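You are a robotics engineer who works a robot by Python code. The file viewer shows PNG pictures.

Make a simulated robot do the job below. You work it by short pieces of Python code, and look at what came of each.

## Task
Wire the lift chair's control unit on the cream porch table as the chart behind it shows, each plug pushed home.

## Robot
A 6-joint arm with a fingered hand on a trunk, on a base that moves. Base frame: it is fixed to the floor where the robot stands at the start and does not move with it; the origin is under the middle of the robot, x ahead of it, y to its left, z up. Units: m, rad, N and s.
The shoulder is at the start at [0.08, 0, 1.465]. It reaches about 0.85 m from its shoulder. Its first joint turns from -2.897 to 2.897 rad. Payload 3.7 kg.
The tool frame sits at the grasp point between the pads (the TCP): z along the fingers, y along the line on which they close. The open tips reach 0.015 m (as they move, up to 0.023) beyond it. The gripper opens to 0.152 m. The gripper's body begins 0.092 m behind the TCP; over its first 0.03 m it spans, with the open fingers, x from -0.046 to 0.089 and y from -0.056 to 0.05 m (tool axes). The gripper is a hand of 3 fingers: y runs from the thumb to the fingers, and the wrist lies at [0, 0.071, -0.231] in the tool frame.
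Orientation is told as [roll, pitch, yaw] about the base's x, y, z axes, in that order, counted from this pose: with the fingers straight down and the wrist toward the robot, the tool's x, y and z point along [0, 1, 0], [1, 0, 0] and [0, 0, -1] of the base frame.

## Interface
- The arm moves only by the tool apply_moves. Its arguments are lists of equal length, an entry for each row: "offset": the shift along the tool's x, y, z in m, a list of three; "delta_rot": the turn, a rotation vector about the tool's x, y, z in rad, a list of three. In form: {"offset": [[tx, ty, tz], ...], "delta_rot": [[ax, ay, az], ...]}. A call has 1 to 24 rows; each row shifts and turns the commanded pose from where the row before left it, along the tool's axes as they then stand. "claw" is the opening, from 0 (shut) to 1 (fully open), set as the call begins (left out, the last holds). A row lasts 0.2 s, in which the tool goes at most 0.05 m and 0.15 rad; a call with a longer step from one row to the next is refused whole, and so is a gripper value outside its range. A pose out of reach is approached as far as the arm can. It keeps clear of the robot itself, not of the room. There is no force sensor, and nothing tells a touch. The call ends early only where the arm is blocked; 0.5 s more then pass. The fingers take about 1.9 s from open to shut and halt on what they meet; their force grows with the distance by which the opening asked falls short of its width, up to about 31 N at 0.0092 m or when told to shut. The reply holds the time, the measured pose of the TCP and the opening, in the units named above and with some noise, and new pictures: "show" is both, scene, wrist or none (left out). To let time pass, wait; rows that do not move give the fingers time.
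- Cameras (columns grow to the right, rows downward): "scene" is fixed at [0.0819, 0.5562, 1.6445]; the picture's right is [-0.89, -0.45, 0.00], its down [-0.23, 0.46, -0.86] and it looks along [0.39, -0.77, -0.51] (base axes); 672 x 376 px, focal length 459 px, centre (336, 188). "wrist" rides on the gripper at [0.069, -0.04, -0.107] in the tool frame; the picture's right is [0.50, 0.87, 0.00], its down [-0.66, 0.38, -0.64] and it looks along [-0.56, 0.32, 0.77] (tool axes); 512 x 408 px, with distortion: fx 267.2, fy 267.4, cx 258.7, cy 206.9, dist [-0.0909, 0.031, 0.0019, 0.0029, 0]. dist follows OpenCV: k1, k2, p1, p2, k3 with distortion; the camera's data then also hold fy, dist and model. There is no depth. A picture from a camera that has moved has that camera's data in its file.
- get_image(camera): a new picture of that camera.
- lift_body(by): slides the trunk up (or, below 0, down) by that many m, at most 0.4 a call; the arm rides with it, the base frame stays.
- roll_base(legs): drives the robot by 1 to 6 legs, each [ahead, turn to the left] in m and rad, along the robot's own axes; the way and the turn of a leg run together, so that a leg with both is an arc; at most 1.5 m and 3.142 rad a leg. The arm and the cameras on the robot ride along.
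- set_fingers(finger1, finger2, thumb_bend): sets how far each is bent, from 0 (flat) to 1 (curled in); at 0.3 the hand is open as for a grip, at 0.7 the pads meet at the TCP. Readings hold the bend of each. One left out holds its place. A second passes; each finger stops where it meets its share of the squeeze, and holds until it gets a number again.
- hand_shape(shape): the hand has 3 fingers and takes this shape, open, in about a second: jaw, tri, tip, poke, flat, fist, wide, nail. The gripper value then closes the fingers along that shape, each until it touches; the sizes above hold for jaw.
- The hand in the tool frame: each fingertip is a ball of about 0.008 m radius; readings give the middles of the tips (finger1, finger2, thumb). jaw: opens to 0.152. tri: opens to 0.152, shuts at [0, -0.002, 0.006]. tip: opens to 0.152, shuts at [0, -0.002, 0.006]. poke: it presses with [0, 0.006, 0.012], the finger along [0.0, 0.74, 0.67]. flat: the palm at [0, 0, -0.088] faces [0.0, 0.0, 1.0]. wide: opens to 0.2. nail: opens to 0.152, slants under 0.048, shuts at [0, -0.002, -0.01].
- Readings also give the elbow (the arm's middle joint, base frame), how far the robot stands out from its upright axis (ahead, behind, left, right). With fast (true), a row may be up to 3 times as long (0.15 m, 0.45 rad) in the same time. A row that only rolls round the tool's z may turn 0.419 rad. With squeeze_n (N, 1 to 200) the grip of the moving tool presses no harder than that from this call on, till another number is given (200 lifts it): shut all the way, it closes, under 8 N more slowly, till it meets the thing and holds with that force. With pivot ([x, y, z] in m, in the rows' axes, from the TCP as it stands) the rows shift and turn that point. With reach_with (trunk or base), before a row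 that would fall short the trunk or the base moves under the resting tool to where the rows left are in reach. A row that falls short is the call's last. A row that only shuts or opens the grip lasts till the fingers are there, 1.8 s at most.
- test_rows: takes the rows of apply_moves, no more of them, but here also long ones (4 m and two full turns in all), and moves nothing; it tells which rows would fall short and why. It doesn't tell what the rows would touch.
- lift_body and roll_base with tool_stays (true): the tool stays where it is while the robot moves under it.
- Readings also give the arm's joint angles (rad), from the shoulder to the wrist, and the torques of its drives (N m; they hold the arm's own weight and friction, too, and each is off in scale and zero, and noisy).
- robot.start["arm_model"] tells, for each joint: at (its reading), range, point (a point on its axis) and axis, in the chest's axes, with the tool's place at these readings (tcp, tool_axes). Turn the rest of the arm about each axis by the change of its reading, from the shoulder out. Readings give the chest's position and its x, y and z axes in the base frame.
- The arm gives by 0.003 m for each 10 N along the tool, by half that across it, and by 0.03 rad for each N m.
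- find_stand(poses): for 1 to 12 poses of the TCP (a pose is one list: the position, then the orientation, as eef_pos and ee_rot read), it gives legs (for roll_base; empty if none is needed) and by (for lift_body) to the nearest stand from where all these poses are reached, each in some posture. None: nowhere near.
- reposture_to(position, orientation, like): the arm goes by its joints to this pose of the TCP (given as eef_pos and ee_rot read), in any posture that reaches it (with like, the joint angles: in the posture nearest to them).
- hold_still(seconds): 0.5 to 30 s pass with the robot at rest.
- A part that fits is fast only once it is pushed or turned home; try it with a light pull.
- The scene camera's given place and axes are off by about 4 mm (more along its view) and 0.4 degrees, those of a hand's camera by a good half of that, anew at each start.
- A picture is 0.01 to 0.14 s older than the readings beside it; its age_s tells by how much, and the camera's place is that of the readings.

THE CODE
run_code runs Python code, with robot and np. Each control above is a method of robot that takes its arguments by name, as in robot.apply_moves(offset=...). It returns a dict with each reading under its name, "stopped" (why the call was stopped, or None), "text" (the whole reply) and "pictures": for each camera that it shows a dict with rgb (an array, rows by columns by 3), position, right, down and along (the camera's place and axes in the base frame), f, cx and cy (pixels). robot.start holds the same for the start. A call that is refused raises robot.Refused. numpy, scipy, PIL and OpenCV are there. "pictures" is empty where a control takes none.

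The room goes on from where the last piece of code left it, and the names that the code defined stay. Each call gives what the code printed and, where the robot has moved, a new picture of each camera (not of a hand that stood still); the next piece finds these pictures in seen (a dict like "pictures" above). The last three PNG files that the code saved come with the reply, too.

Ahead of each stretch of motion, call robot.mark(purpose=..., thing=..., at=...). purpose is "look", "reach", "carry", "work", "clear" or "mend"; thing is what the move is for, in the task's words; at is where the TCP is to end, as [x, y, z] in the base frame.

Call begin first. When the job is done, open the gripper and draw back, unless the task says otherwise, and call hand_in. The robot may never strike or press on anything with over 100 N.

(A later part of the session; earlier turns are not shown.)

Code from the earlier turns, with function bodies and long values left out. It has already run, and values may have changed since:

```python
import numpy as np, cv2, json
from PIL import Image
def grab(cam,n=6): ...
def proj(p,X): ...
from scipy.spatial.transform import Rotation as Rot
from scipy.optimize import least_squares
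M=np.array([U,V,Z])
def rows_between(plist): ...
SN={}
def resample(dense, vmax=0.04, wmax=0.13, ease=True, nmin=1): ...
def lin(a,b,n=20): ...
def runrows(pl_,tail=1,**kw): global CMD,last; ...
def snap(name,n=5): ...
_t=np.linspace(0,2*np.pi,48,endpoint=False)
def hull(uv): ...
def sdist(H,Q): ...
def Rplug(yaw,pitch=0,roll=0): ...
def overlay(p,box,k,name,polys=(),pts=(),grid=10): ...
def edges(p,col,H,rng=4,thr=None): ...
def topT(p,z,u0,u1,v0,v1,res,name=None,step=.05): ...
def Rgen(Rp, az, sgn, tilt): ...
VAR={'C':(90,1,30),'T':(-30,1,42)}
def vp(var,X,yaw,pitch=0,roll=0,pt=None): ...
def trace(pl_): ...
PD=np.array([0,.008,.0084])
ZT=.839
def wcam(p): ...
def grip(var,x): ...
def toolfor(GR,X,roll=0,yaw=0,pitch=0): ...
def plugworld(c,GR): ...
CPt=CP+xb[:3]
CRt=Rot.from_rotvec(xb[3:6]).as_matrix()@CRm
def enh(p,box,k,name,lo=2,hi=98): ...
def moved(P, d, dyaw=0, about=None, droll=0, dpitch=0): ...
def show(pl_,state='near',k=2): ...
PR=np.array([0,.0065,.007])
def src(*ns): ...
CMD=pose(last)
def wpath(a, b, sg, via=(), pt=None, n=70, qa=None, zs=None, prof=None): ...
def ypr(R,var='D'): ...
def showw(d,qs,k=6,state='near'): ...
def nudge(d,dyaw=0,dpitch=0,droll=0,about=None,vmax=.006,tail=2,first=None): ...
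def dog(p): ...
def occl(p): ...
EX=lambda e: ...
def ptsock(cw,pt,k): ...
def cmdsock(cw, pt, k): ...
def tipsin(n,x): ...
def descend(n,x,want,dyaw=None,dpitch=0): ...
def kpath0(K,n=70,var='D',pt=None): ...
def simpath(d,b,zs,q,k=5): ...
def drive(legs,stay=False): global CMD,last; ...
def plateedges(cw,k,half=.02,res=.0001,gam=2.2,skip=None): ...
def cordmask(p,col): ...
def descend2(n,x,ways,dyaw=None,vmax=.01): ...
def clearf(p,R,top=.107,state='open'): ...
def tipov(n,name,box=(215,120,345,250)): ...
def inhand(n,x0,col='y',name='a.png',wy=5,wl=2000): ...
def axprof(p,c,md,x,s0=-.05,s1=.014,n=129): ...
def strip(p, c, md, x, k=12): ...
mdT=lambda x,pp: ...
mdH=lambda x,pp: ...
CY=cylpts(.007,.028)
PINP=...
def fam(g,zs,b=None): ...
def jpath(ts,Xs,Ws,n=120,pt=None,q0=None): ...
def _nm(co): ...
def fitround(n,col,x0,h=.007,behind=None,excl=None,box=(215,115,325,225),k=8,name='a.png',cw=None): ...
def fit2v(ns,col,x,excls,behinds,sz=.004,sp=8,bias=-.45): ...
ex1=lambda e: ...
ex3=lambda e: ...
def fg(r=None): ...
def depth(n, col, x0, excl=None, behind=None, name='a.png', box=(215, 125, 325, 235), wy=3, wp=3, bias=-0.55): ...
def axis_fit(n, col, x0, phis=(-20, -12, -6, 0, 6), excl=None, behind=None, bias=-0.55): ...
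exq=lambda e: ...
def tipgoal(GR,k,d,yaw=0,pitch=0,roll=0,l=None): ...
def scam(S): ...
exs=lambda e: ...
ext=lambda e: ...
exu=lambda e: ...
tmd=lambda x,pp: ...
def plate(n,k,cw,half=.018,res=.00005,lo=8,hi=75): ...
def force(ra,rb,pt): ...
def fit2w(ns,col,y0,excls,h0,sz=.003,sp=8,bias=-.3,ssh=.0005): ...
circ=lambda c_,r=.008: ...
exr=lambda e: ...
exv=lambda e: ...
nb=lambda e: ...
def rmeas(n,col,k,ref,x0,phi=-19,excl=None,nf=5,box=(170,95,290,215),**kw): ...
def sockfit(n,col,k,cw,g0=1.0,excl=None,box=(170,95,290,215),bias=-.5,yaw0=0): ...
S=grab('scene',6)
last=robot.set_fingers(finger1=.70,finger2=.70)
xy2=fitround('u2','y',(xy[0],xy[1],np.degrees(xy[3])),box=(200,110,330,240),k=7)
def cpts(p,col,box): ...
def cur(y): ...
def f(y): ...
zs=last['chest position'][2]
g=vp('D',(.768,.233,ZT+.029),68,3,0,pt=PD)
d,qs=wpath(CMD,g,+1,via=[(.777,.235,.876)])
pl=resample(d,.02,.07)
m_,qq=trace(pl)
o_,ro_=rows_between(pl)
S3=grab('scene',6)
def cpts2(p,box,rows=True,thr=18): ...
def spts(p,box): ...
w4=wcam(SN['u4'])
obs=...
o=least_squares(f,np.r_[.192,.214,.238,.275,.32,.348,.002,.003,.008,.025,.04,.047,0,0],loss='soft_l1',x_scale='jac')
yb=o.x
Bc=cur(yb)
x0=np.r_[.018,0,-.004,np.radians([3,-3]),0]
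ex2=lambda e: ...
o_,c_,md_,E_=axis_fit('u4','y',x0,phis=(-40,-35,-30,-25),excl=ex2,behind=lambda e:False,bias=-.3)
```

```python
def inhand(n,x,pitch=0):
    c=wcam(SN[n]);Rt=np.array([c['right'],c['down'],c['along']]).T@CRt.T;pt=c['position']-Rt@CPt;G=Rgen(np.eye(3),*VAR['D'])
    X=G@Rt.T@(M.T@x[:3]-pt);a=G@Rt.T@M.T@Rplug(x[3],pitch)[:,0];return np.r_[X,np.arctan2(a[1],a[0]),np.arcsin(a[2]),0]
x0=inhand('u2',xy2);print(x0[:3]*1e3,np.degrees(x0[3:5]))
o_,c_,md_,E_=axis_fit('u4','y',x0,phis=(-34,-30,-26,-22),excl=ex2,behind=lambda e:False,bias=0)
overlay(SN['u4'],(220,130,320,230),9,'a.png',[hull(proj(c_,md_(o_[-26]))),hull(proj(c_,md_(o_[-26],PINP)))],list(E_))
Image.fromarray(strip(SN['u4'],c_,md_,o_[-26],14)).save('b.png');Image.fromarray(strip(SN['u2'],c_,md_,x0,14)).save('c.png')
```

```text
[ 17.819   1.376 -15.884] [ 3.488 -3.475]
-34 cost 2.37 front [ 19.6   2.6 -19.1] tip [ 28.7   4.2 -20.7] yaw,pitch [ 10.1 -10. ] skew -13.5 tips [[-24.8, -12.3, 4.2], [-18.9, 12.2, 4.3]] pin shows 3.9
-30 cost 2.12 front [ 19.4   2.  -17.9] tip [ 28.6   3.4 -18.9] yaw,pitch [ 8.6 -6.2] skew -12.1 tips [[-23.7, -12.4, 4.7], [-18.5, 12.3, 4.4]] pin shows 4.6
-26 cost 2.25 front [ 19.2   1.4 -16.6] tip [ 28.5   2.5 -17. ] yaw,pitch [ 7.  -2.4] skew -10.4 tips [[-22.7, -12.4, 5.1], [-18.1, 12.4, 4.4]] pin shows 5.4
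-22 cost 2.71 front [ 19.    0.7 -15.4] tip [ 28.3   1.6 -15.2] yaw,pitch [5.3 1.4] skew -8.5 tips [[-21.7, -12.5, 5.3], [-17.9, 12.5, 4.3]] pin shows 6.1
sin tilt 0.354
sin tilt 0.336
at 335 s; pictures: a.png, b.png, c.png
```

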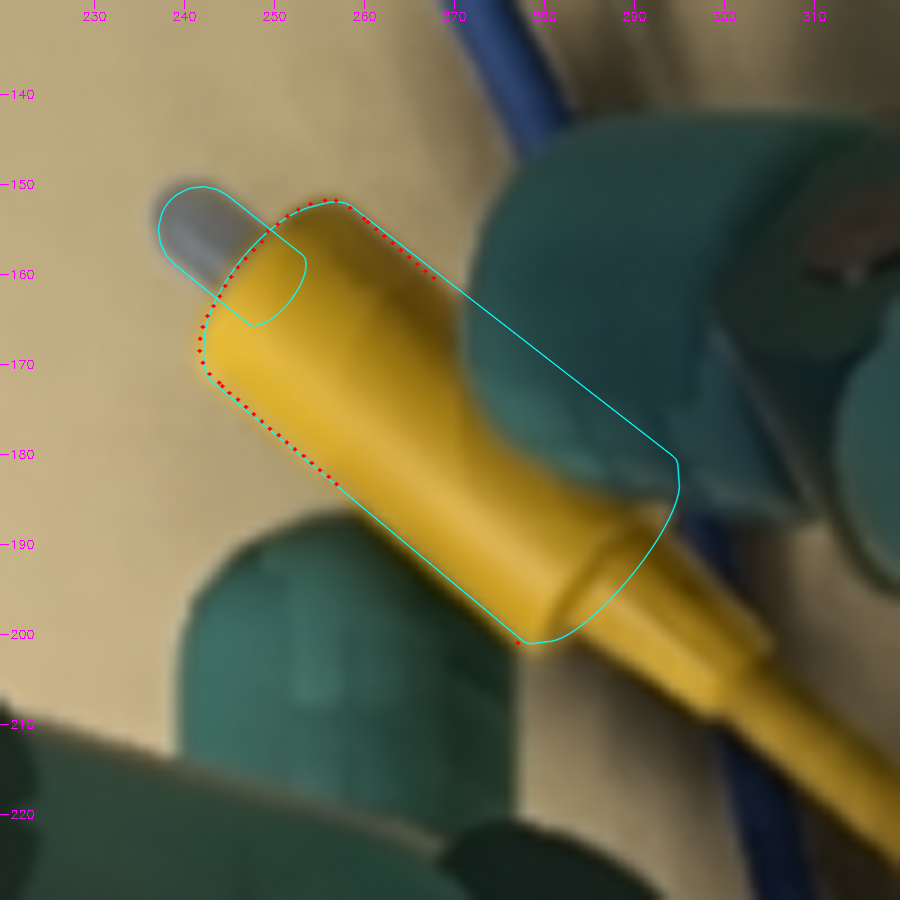

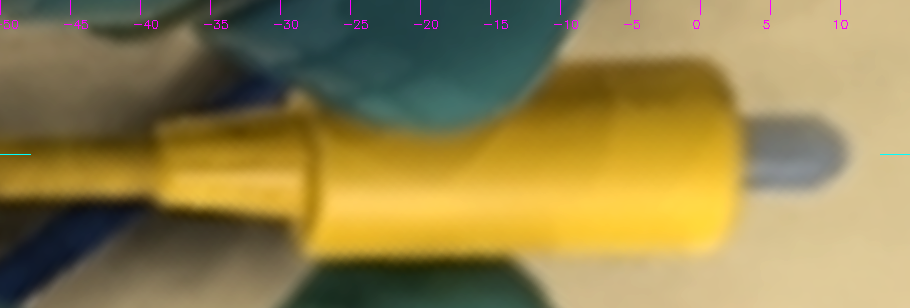

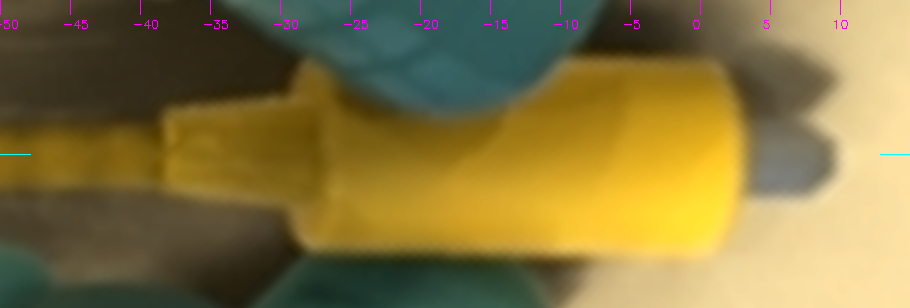

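```python
import copy
SN['u4']['r']=copy.copy(SN['u4']['r']);SN['u4']['r']['fingertips']=[[.0152,.0078,.0076],[-.0131,.0071,.0083],SN['u4']['r']['fingertips'][2]]
o_,c_,md_,E_=axis_fit('u4','y',x0,phis=(-24,-21,-18),excl=ex2,behind=lambda e:False,bias=0)
print(np.degrees(np.arcsin(Rplug(x0[3],x0[4])[:,0]@(lambda v:v/np.linalg.norm(v))(Rgen(np.eye(3),*VAR['D'])@c_['position']-x0[:3]))))
xh=o_[-21];GRb=grip('D',xh)
Xc=np.array([.752,.219,ZT+.0165]);yw=72
g=toolfor(GRb,Xc+Rplug(np.radians(yw))[:,0]*.025,roll=0,yaw=yw,pitch=0);print(ypr(g[1]),M@(g[0]+g[1]@PD),fam(g,zs))
pl=resample(lin(CMD,moved(g,(0,0,.006)),10)+lin(moved(g,(0,0,.006)),g,6)[1:],.008,.05);show(pl,k=2)
```

```text
-24 cost 2.18 front [ 19.2   1.2 -16.4] tip [ 28.6   2.2 -16.5] yaw,pitch [ 6.1 -0.5] skew -8.1 tips [[-22.4, -14.2, 5.4], [-18.4, 13.9, 5.3]] pin shows 5.7
-21 cost 2.57 front [ 19.1   0.7 -15.4] tip [ 28.4   1.5 -15.1] yaw,pitch [4.7 2.2] skew -6.7 tips [[-21.6, -14.2, 5.5], [-18.3, 13.9, 5.3]] pin shows 6.3
-18 cost 3.21 front [ 19.    0.3 -14.6] tip [ 28.3   0.9 -13.7] yaw,pitch [3.5 5.1] skew -5.4 tips [[-20.9, -14.2, 5.6], [-18.2, 14.0, 5.3]] pin shows 6.8
-24.951201685740678
[67.3 -2.2 -0.2] [0.753 0.224 0.86 ] ['R+ 0.19 [ 0.81  0.17  1.69 -2.31  0.77 -0.83]', 'L- 0.69 [ 0.81  0.17  1.69  0.83 -0.77  2.32]']
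margin 0.18555915361382258 6
[ 0.84  0.19  1.62 -2.12  0.72 -0.99] [0.768 0.233 0.868] {'f': 21, 'b': 85, 'c': 132, 'w': 108} {'fing': 9, 'thumb': 9, 'b': 9, 'c': 9, 'w': 9}
[ 0.83  0.18  1.67 -2.23  0.75 -0.89] [0.76  0.229 0.867] {'f': 20, 'b': 87, 'c': 133, 'w': 111} {'fing': 9, 'thumb': 9, 'b': 9, 'c': 9, 'w': 9}
[ 0.81  0.17  1.7  -2.32  0.77 -0.81] [0.753 0.224 0.863] {'f': 16, 'b': 86, 'c': 131, 'w': 111} {'fing': 9, 'thumb': 9, 'b': 9, 'c': 9, 'w': 9}
[ 0.81  0.17  1.69 -2.31  0.77 -0.83] [0.753 0.224 0.86 ] {'f': 14, 'b': 83, 'c': 128, 'w': 108} {'fing': 9, 'thumb': 9, 'b': 9, 'c': 9, 'w': 9}
max dq [0.012 0.006 0.    0.03  0.072 0.025 0.068]
at 335 s; pictures: none, as the robot has not moved
```

```python
ra=last
runrows(pl,tail=1);fg();snap('u5',6)
w5=wcam(SN['u5']);X_,Rp_=plugworld(w5,GRb);print(X_-[0,0,ZT],Rot.from_matrix(Rp_).as_euler('ZYX',degrees=True))
enh(SN['u5'],(200,110,360,270),6,'c.png')
def planview(n,X_,yaw,h,name,cw=None,k=12):
    p=SN[n];c=wcam(p) if cw is None else cw;s_=np.arange(-65,20,1/k);t_=np.arange(30,-30,-1/k);S_,T_=np.meshgrid(s_,t_);Rr=Rplug(yaw)
    P_=np.c_[S_.ravel(),T_.ravel(),0*S_.ravel()]*1e-3@Rr.T+[X_[0],X_[1],ZT+h];uv=proj(c,P_@M).astype(np.float32)
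    im=cv2.remap(p['rgb'],uv[:,0].reshape(S_.shape),uv[:,1].reshape(S_.shape),cv2.INTER_CUBIC).astype(float);im=(255*np.clip(im/np.percentile(im,99),0,1)**.7).astype(np.uint8).copy()
    for s in range(-60,20,5):
        cv2.putText(im,str(s),(int((s+65)*k)-8,14),0,.4,(255,0,255),1)
        for t in range(-25,30,5): cv2.circle(im,(int((s+65)*k),int((30-t)*k)),2 if t else 3,(255,0,255) if t else (0,255,255),-1)
    Image.fromarray(im).save(name)
planview('u5',X_,np.arctan2(Rp_[1,0],Rp_[0,0]),.0023,'b.png')
overlay(SN['u5'],(220,130,320,230),9,'a.png',[hull(proj(c_,md_(xh))),hull(proj(c_,md_(xh,PINP)))],list(proj(w5,Bc[::3]@M)))
```

```text
t 336.6 err mm(uvz) [-1.2  0.2  0.7] rot deg [-0.03 -0.19 -0.33] q [0.806, 0.162, 0.0, 1.695, -2.318, 0.761, -0.82]
t 336.6 [0.65, 0.66, 1.0] [ 13.7   7.8   7.4 -11.5   7.2   9. ] gap 25.3 h [22.9 21.8] err [-1.2  0.2  0.7] [-0.35, 9.45, -1.88, 7.24, 0.25, -0.76, -0.01]
[0.759 0.243 0.017] [71.801 -0.082 -0.203]
at 337 s; pictures: scene, wrist, c.png, b.png, a.png
```

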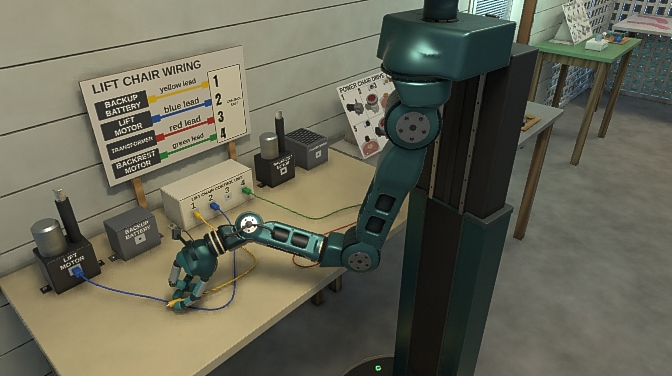

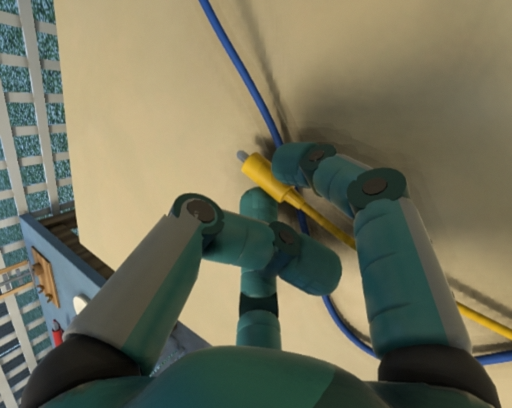

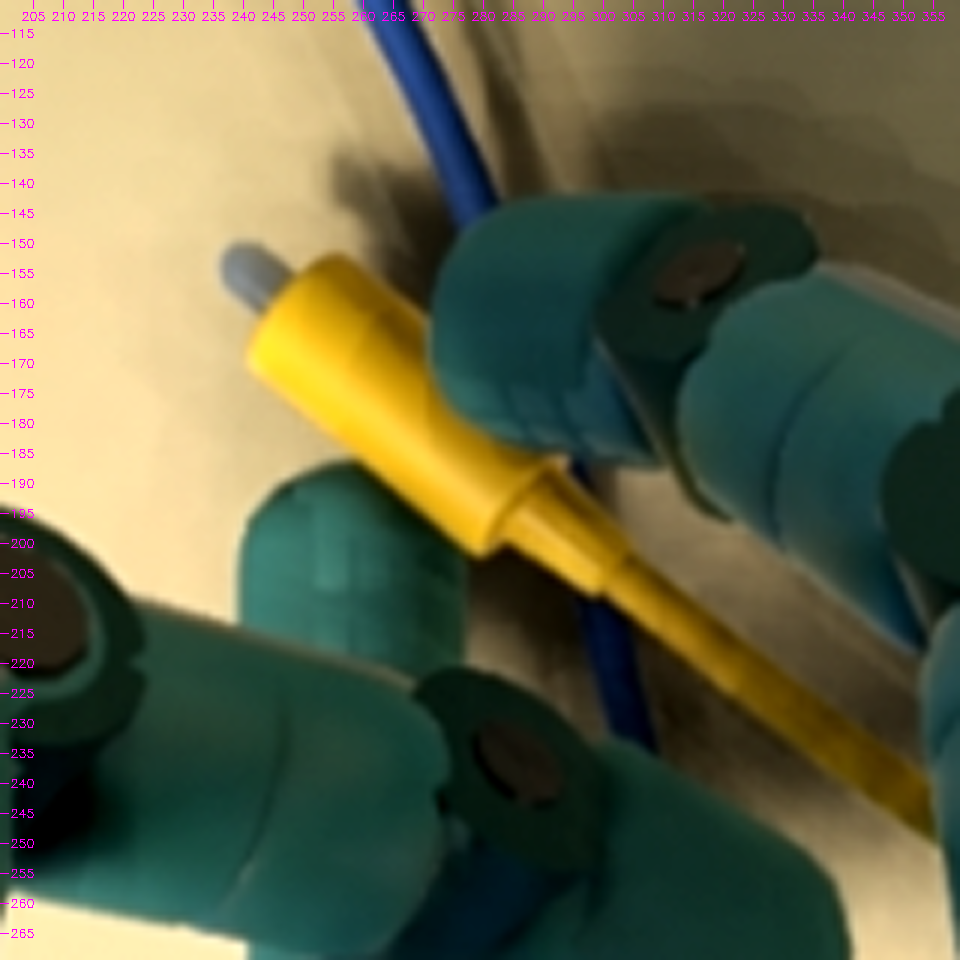

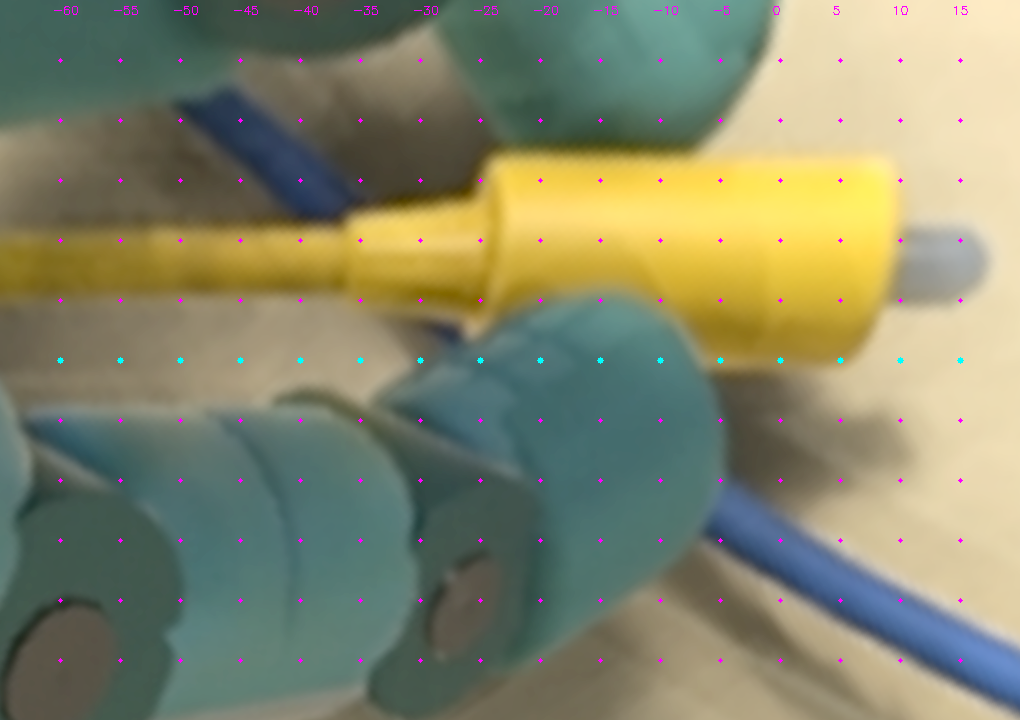

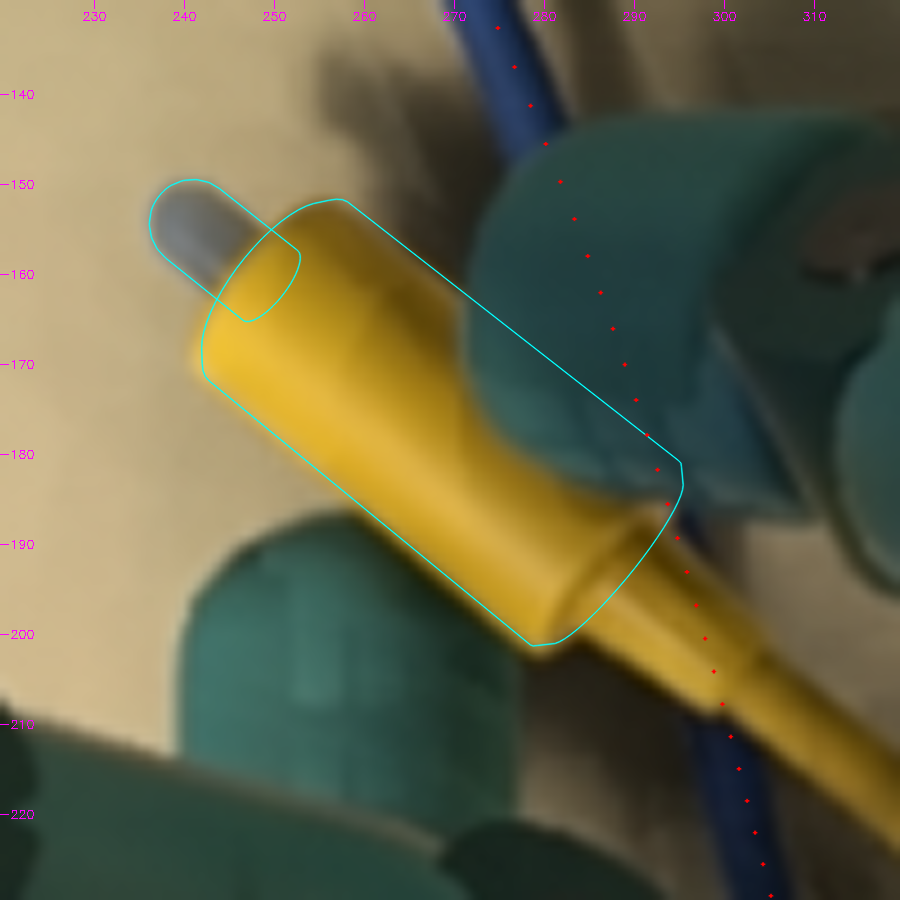

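```python
a_=Rplug(np.radians(72))[:,0]
nudge(-1.5*a_+[0,0,-6.0],first=-1.5*a_+[0,0,-2.5],vmax=.004,tail=1);fg();force(ra,last,PR);snap('u6',4)
enh(SN['u6'],(200,110,360,270),6,'a.png')
X6,Rp_=plugworld(wcam(SN['u6']),GRb);print(X6-[0,0,ZT]);planview('u6',X6,np.arctan2(Rp_[1,0],Rp_[0,0]),.0023,'b.png')
```

```text
t 337.3 err mm(uvz) [-0.1 -1.9  0.6] rot deg [ 0.   -0.1  -0.15] q [0.813, 0.155, 0.0, 1.682, -2.295, 0.75, -0.846]
t 337.3 [0.65, 0.66, 1.0] [ 13.7   7.8   7.4 -11.5   7.2   9. ] gap 25.3 h [16.8 15.7] err [-0.1 -1.9  0.6] [-0.4, 9.14, -1.95, 7.12, 0.16, -0.68, -0.01]
robot pushes with (u,v,z) [ 0.4 -0.3 -1.1] +- [0.7 1.2 0.9] resid [ 0.05 -0.49  0.    0.08 -0.07 -0.  ]
[0.759 0.239 0.012]
at 337 s; pictures: scene, wrist, a.png, b.png
```

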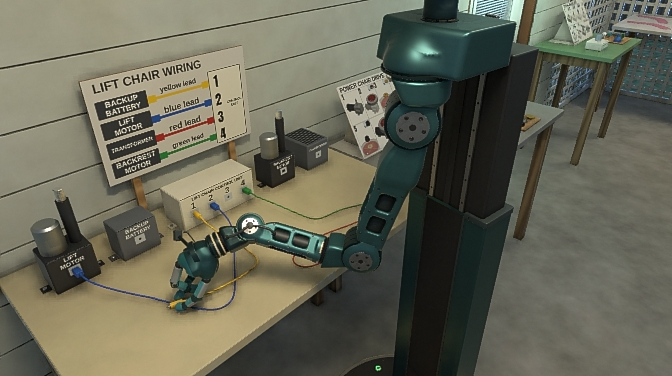

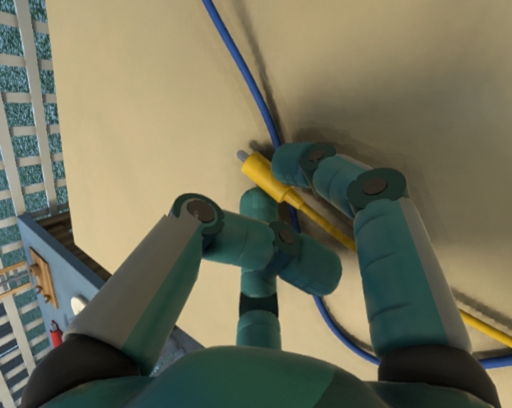

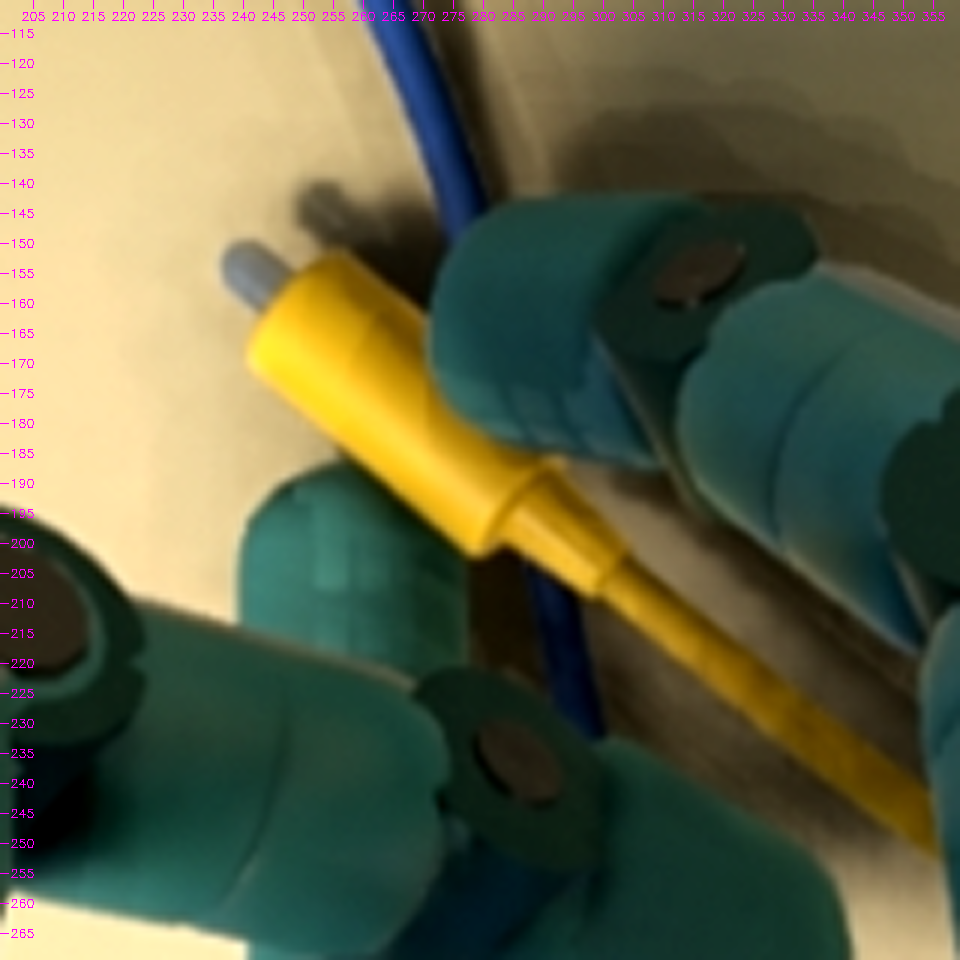

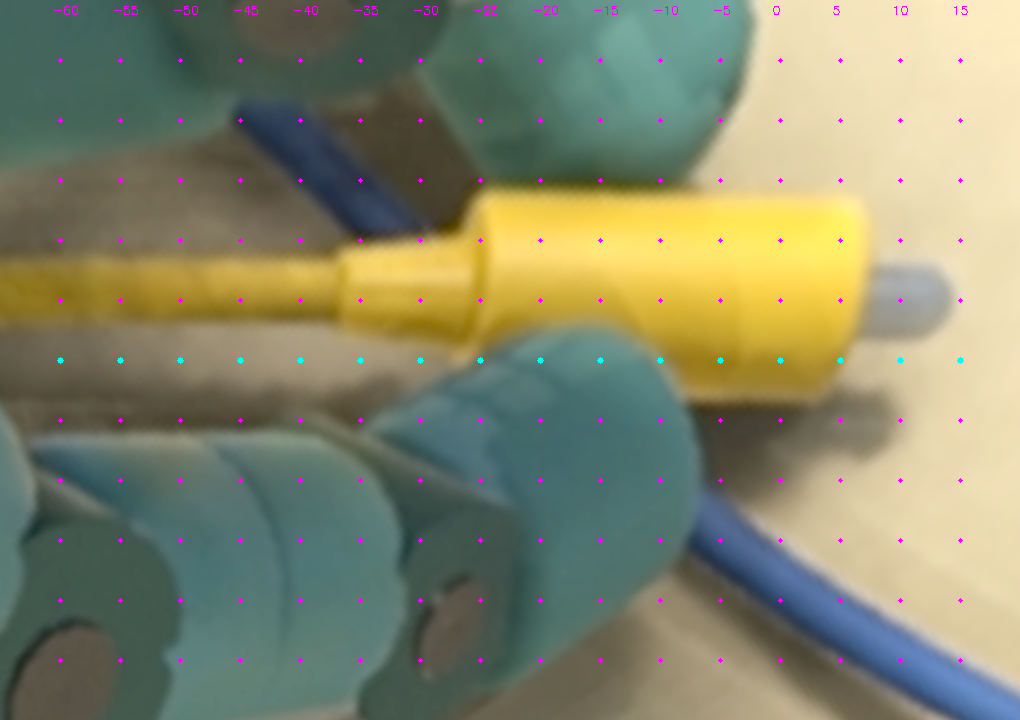

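```python
nudge(2.5*a_,first=1.2*a_+[0,0,.8],vmax=.002,tail=1);fg();snap('u7',4)
X7,Rp_=plugworld(wcam(SN['u7']),GRb);print((X7-[0,0,ZT])*1e3,(X7-X6)@a_*1e3);planview('u7',X7,np.arctan2(Rp_[1,0],Rp_[0,0]),.0023,'b.png')
```

```text
t 338.2 err mm(uvz) [-1.8  0.3 -0.9] rot deg [-0.03 -0.19 -0.22] q [0.803, 0.162, 0.0, 1.672, -2.302, 0.744, -0.841]
t 338.2 [0.65, 0.66, 1.0] [ 13.7   7.8   7.4 -11.5   7.2   9. ] gap 25.3 h [15.3 14.2] err [-1.8  0.3 -0.9] [-0.45, 9.42, -1.87, 7.11, 0.2, -0.66, -0.01]
[758.403 244.23   10.247] 5.14638005077095
at 338 s; pictures: scene, wrist, b.png
```

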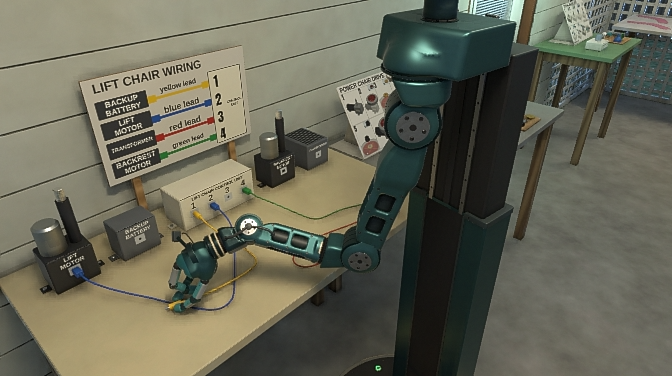

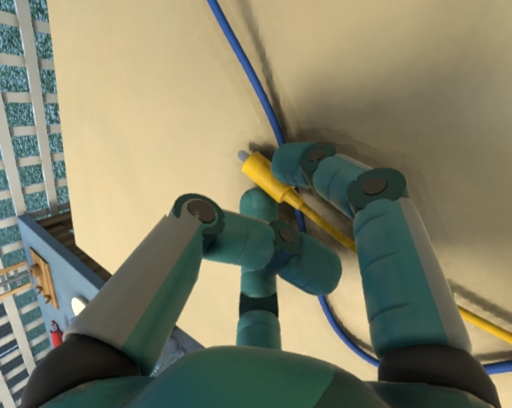

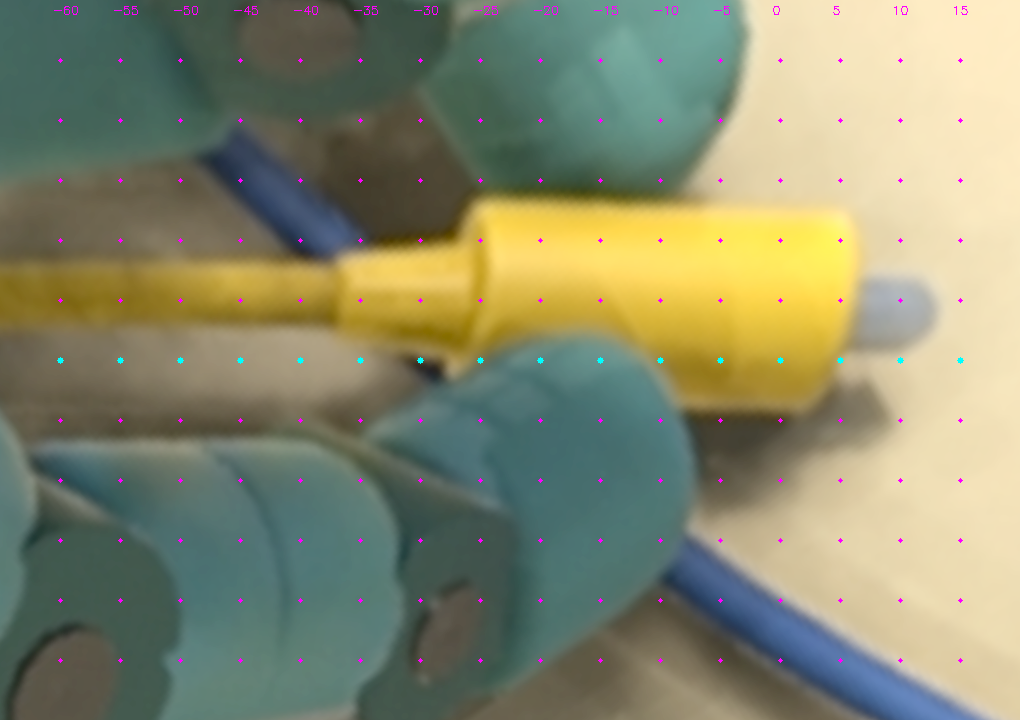

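```python
last=robot.set_fingers(finger1=.63,finger2=.63);fg();snap('u8',6)
planview('u8',X7,np.arctan2(Rp_[1,0],Rp_[0,0]),.0023,'b.png');enh(SN['u8'],(200,110,360,270),6,'a.png')
```

```text
t 339.2 [0.64, 0.63, 1.0] [ 15.7   9.6   8.5 -16.2   8.9   9.3] gap 31.9 h [13.3 12.8] err [-1.7  0.1 -1. ] [-0.5, 9.68, -1.87, 7.17, 0.2, -0.74, 0.0]
at 339 s; pictures: scene, wrist, b.png, a.png
```

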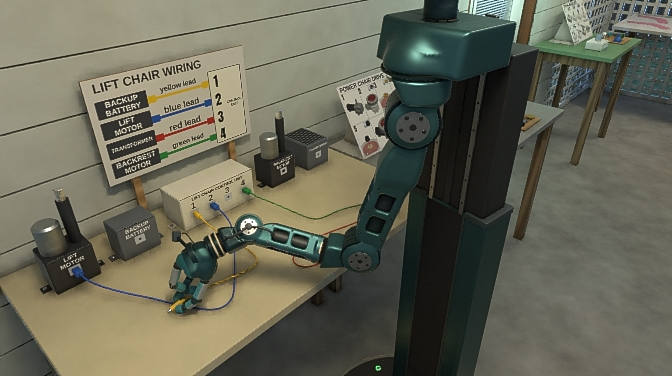

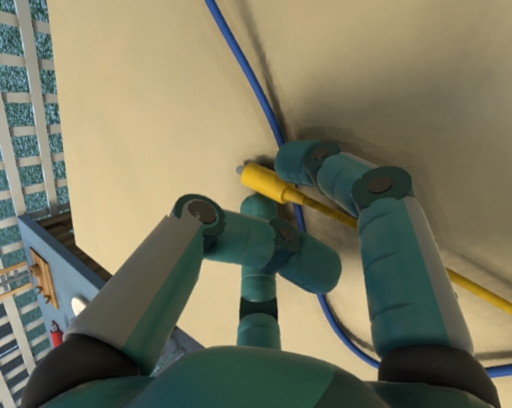

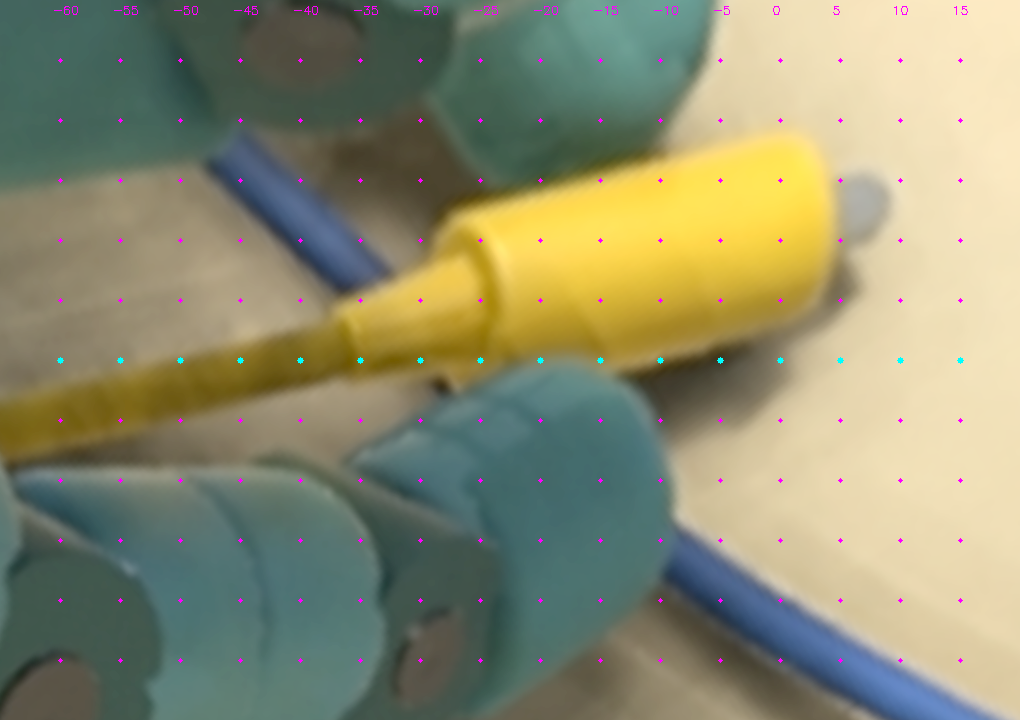

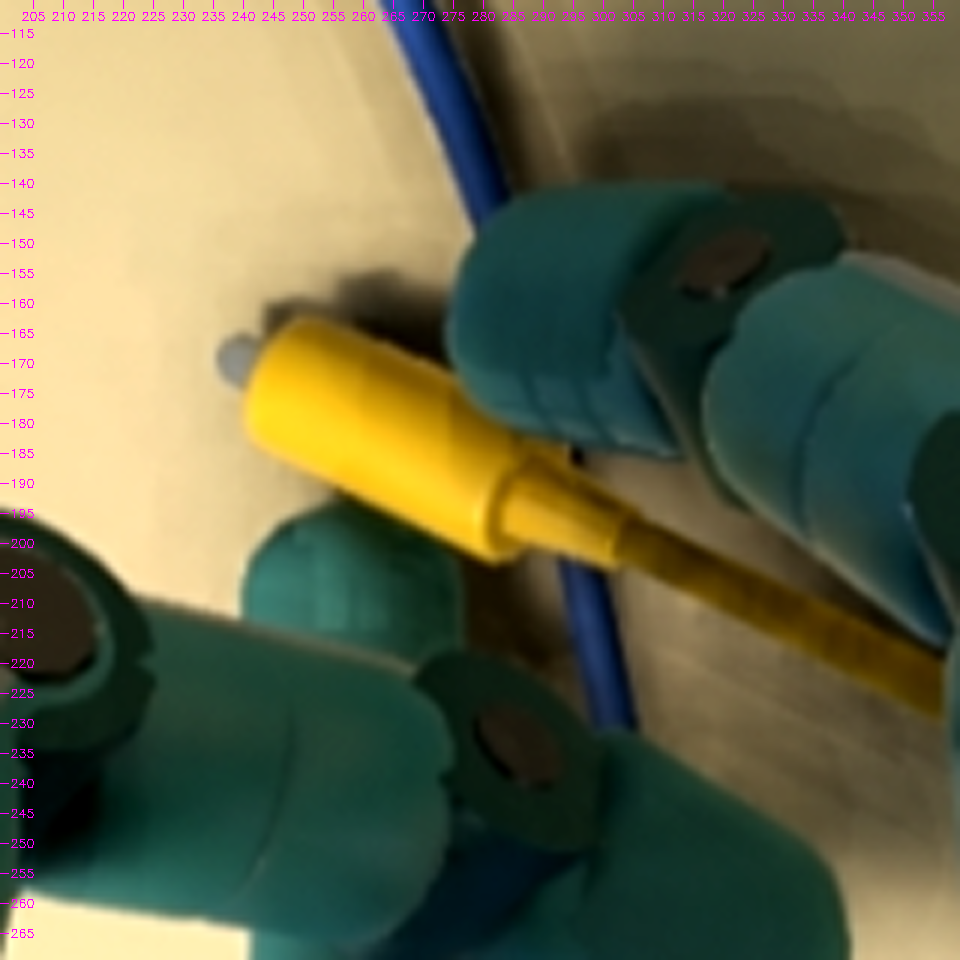

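```python
def fitprop(n,col,y0,hf=.0069,excl=None,box=(220,135,320,235),pitches=None,bias=0.,sp=None):
    c=wcam(SN[n]);c['behind']=lambda e:False
    md=lambda y,pp=CY:(pp@Rplug(y[2],y[3]).T+[y[0],y[1],ZT+hf])@M
    y=np.array([y0[0],y0[1],*np.radians(y0[2:4])]);p0=y[3]
    for rng in(7,5,4,3,3):
        E=np.array([e for e in edges(c,col,hull(proj(c,md(y))),rng) if not (excl and excl(e))])
        o=least_squares(lambda y:np.r_[sdist(hull(proj(c,md(y))),E)-bias,np.degrees(y[3]-p0)/(sp or 3)],y,loss='soft_l1',f_scale=.5,x_scale='jac');y=o.x
    x=np.array([y[0],y[1],ZT+hf,y[2],y[3]]);print('front',np.round(x[:3],4),'yaw,pitch',np.round(np.degrees(x[3:]),1),len(E),round(o.cost,2))
    rel=np.c_[np.full(len(_t),-.038),.0032*np.cos(_t),.0032*np.sin(_t)];rim=np.c_[np.full(len(_t),-.028),.007*np.cos(_t),.007*np.sin(_t)]
    overlay(c,box,9,'a.png',[hull(proj(c,md(y))),hull(proj(c,md(y,PINP))),proj(c,md(y,rel)),proj(c,md(y,rim))],list(E))
    print('tips',tipsrel(n,x));return x
def tipsrel(n,x,r=None):
    c=wcam(SN[n]);tips=np.array((r or SN[n]['r'])['fingertips']);Rt=np.array([c['right'],c['down'],c['along']]).T@CRt.T;pt=c['position']-Rt@CPt
    return np.round((((tips@Rt.T+pt)@M.T-x[:3])@Rplug(x[3],x[4]))[:2]*1e3,1).tolist()
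Xf=X7+Rplug(np.radians(72))@[-.001,.007,0]
xp=fitprop('u8','y',(Xf[0],Xf[1],89,-10),excl=lambda e:(e[0]>273 and e[1]<190)or(e[1]>189 and e[0]<277) or e[0]>286)
S4=grab('scene',6);im=topT(scam(S4),ZT+.004,.55,1.05,-.15,.45,.0006,'b.png')
gi=robot.get_image(camera='wrist');print(gi.keys())
```

```text
front [0.75  0.245 0.846] yaw,pitch [89.9 -9.2] 42 2.21
tips [[-27.9, -15.2, 2.5], [-14.7, 13.8, 4.3]]
dict_keys(['stopped', 'text', 'taken', 'pictures'])
at 339 s; pictures: a.png, b.png
```

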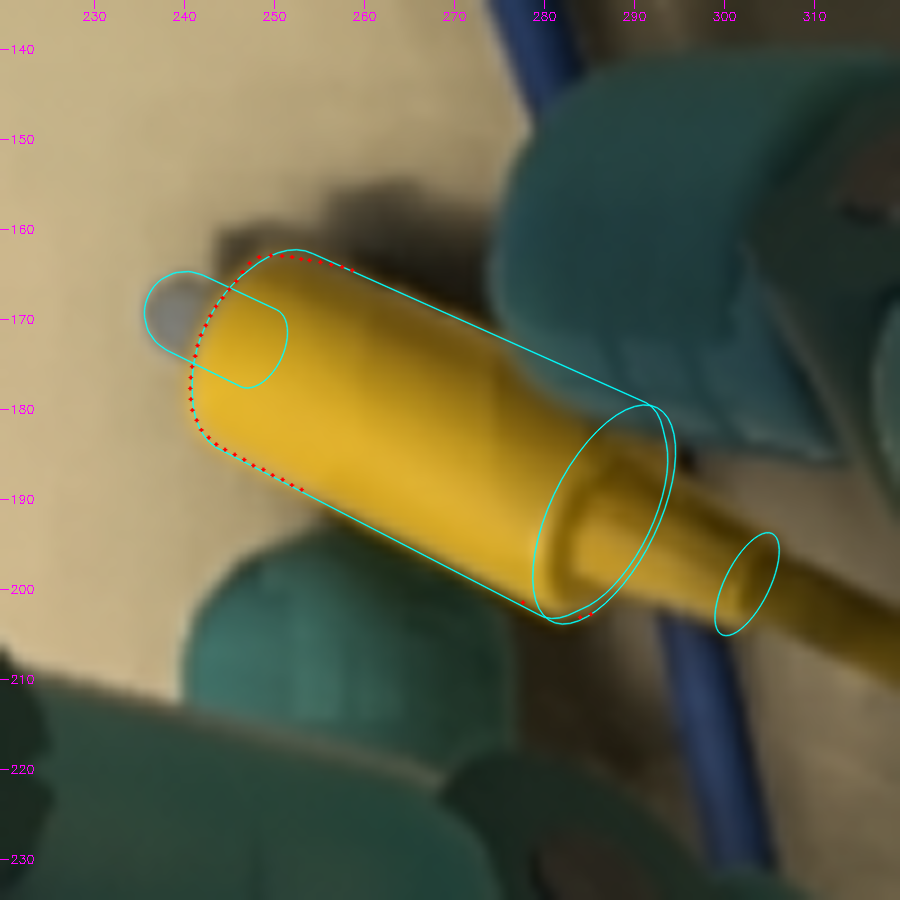

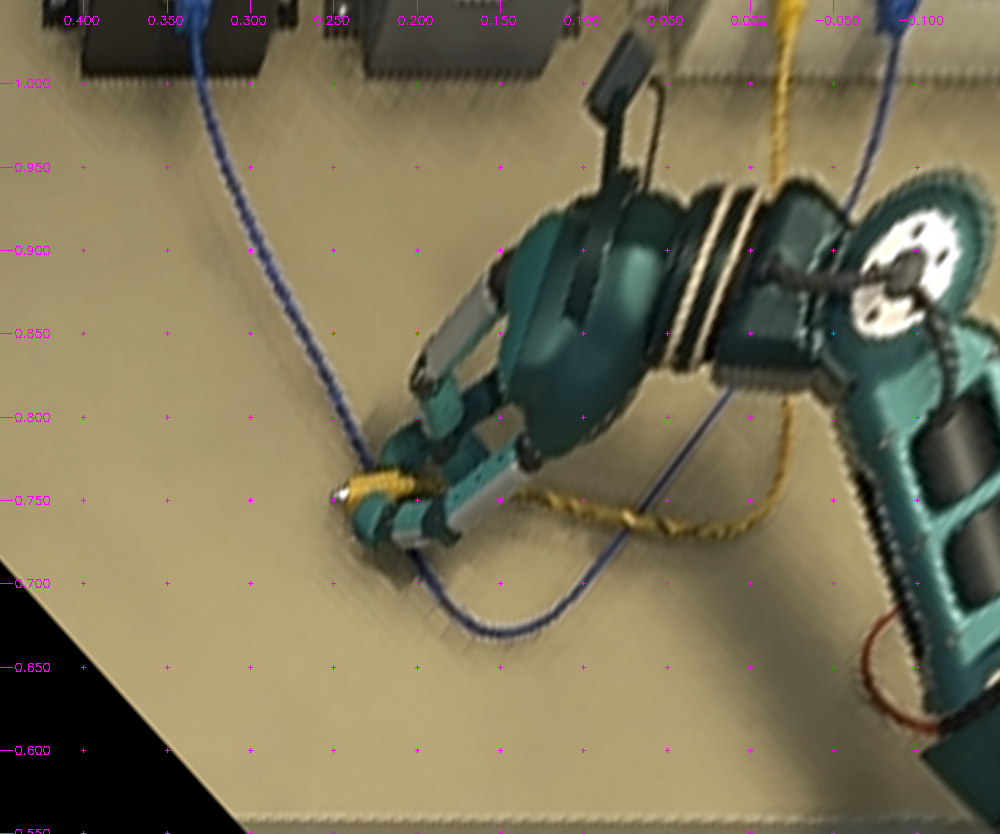

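```python
robot.mark(purpose='reach',thing='yellow plug, behind its shoulder',at=(M.T@np.array([.752,.205,.866])).tolist())
last=robot.apply_moves(offset=[[0,0,0]],delta_rot=[[0,0,0]],squeeze_n=16);fg()
last=robot.set_fingers(finger1=.62,finger2=.62);fg();snap('u9',6)
xp=fitprop('u9','y',(xp[0],xp[1],90,-9.5),excl=lambda e:(e[0]>278 and e[1]<190) or e[0]>286)
planview('u9',xp,xp[3],.0023,'b.png')
```

```text
t 339.5 [0.64, 0.63, 1.0] [ 15.7   9.6   8.5 -16.2   8.9   9.3] gap 31.9 h [13.3 12.8] err [-1.7  0.1 -1. ] [-0.55, 9.74, -1.89, 7.2, 0.22, -0.74, -0.01]
t 340.4 [0.62, 0.62, 1.0] [ 20.1  12.1   6.2 -20.1  12.5   5.9] gap 40.2 h [13.8 13.6] err [-1.7  0.2 -0.9] [-0.61, 9.66, -1.93, 7.23, 0.22, -0.72, 0.0]
front [0.745 0.245 0.846] yaw,pitch [96.9 -8.9] 58 2.42
tips [[-34.5, -18.9, 2.2], [-15.2, 16.2, 5.0]]
at 340 s; pictures: scene, wrist, a.png, b.png
```

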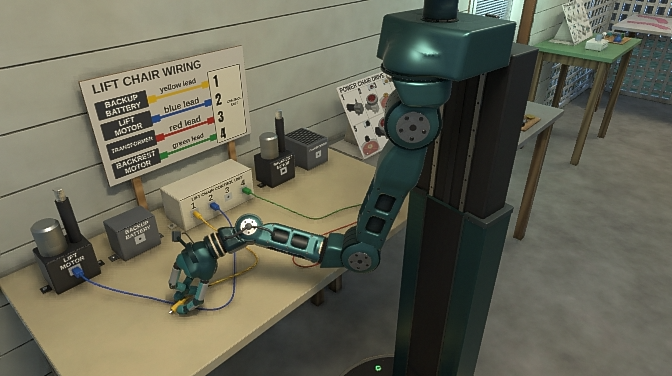

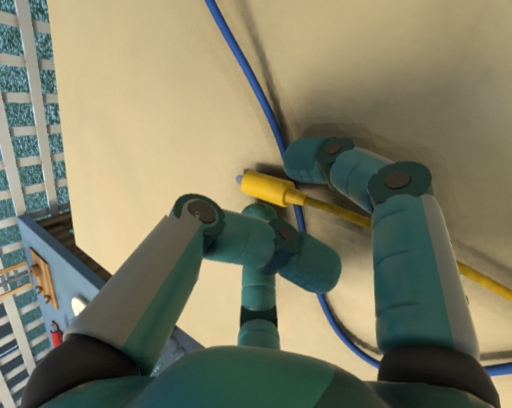

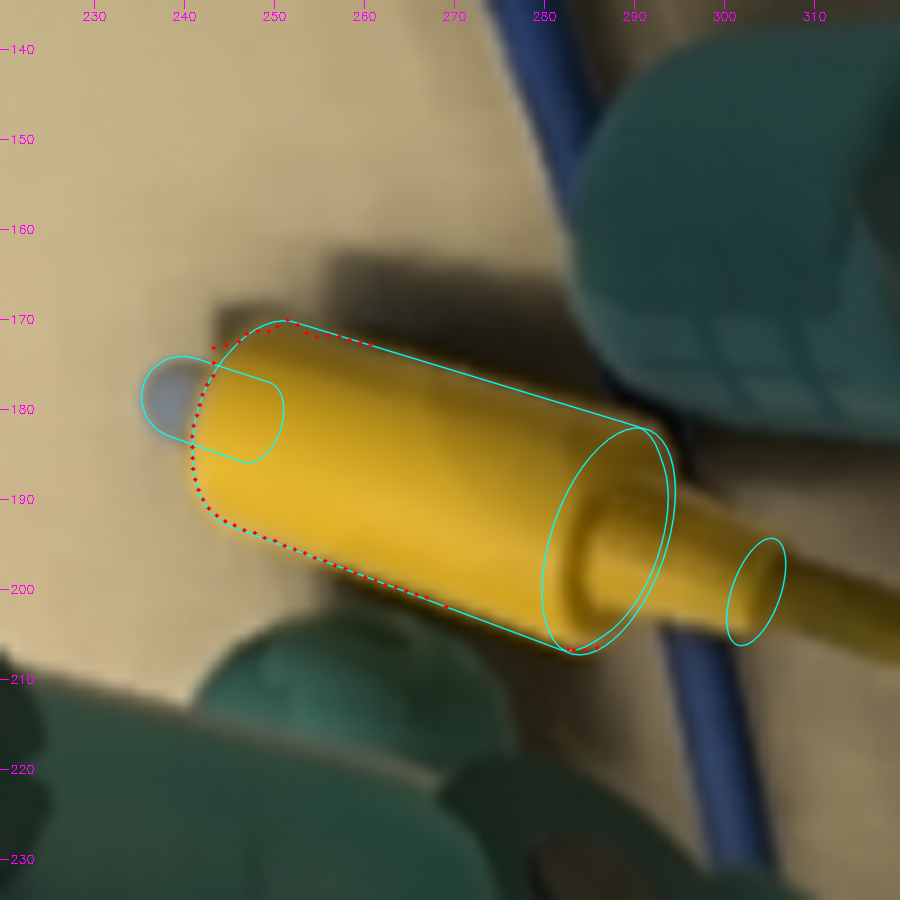

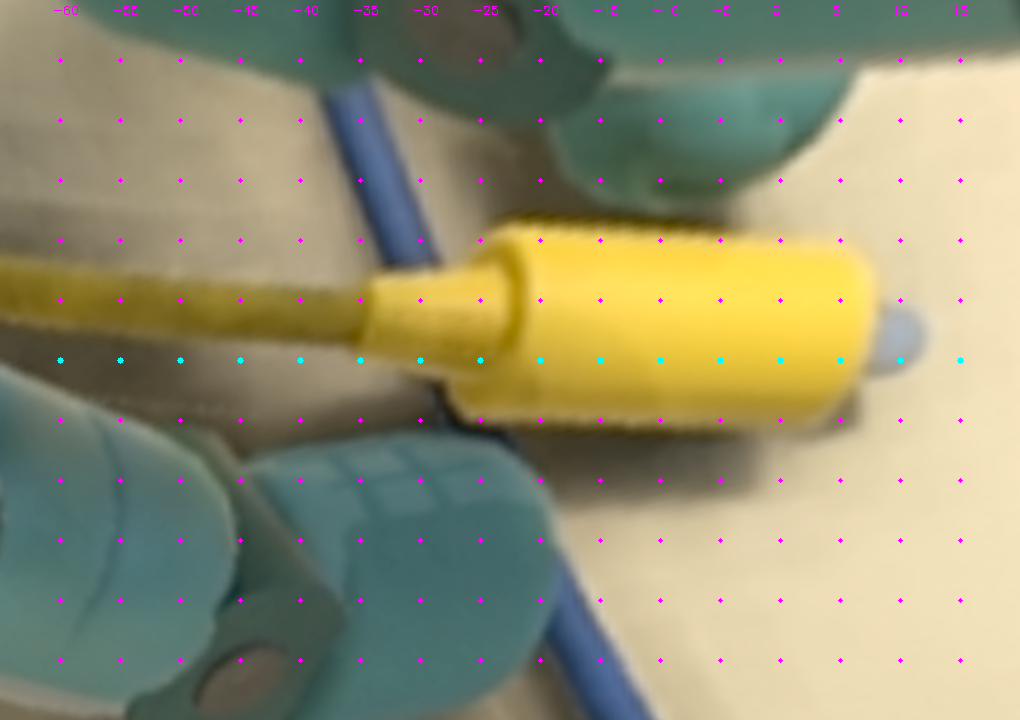

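```python
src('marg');print([j['range'] for j in robot.start['arm_model']['joints']] if 'joints' in robot.start['arm_model'] else robot.start['arm_model'].keys())
Xr=xp[:3]+Rplug(xp[3],xp[4])@[-.039,0,0];print(Xr-[0,0,ZT])
for z_ in(zs,zs+.06,zs+.12,zs+.16):
  for ro in(-6,0):
    for pit in(-6,0,6):
        o=[]
        for y_ in range(70,100,5):
            g=vp('D',Xr,y_,pit,ro,pt=PR);f_=[s for s in fam(g,z_) if s[0]=='R']
            o.append(f'{y_}:'+('/'.join(s[1:7] for s in f_) if f_ else '  --  '))
        print(round(z_,2),ro,pit,' '.join(o))
```

```text
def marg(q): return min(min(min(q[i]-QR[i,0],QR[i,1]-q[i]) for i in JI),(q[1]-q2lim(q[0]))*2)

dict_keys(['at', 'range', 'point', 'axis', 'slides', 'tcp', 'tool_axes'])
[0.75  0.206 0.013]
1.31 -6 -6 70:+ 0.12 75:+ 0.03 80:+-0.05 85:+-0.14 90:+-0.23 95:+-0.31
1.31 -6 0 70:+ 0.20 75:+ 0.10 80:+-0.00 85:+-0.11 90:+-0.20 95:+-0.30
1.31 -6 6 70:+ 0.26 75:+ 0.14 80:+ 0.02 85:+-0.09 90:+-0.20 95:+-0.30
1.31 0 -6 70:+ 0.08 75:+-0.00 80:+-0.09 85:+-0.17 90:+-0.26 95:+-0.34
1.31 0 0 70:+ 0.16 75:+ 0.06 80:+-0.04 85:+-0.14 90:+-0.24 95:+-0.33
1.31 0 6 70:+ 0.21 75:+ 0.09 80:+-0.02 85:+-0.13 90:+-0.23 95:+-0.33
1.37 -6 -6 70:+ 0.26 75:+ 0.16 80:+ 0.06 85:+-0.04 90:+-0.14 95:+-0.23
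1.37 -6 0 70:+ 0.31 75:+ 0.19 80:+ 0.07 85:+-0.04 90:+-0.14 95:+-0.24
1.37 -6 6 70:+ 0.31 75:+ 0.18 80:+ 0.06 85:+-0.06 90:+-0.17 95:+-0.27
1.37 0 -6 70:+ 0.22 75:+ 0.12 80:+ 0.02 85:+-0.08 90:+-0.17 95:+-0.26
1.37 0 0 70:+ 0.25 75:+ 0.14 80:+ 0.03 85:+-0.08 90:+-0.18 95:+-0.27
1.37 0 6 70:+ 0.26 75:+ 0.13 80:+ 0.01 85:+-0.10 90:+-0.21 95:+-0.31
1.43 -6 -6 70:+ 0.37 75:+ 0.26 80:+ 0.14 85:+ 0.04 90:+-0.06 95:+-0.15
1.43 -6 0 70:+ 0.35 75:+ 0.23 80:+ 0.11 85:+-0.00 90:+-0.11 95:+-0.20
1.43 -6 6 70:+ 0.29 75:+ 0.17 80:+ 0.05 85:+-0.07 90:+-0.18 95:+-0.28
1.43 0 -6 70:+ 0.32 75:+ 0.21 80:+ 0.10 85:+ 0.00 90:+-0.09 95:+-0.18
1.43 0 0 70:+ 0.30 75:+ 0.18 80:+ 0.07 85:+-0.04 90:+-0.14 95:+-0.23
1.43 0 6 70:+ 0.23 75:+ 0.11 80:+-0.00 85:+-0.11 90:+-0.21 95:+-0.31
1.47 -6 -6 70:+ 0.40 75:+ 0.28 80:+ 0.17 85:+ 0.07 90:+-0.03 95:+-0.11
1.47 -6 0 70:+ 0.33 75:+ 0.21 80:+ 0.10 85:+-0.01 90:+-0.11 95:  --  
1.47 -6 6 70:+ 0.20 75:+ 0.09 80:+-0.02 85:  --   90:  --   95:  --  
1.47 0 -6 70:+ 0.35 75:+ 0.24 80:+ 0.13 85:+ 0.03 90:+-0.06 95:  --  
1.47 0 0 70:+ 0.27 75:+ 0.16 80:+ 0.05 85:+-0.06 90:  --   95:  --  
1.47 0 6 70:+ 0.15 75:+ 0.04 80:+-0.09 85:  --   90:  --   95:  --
at 340 s; pictures: none, as the robot has not moved
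```

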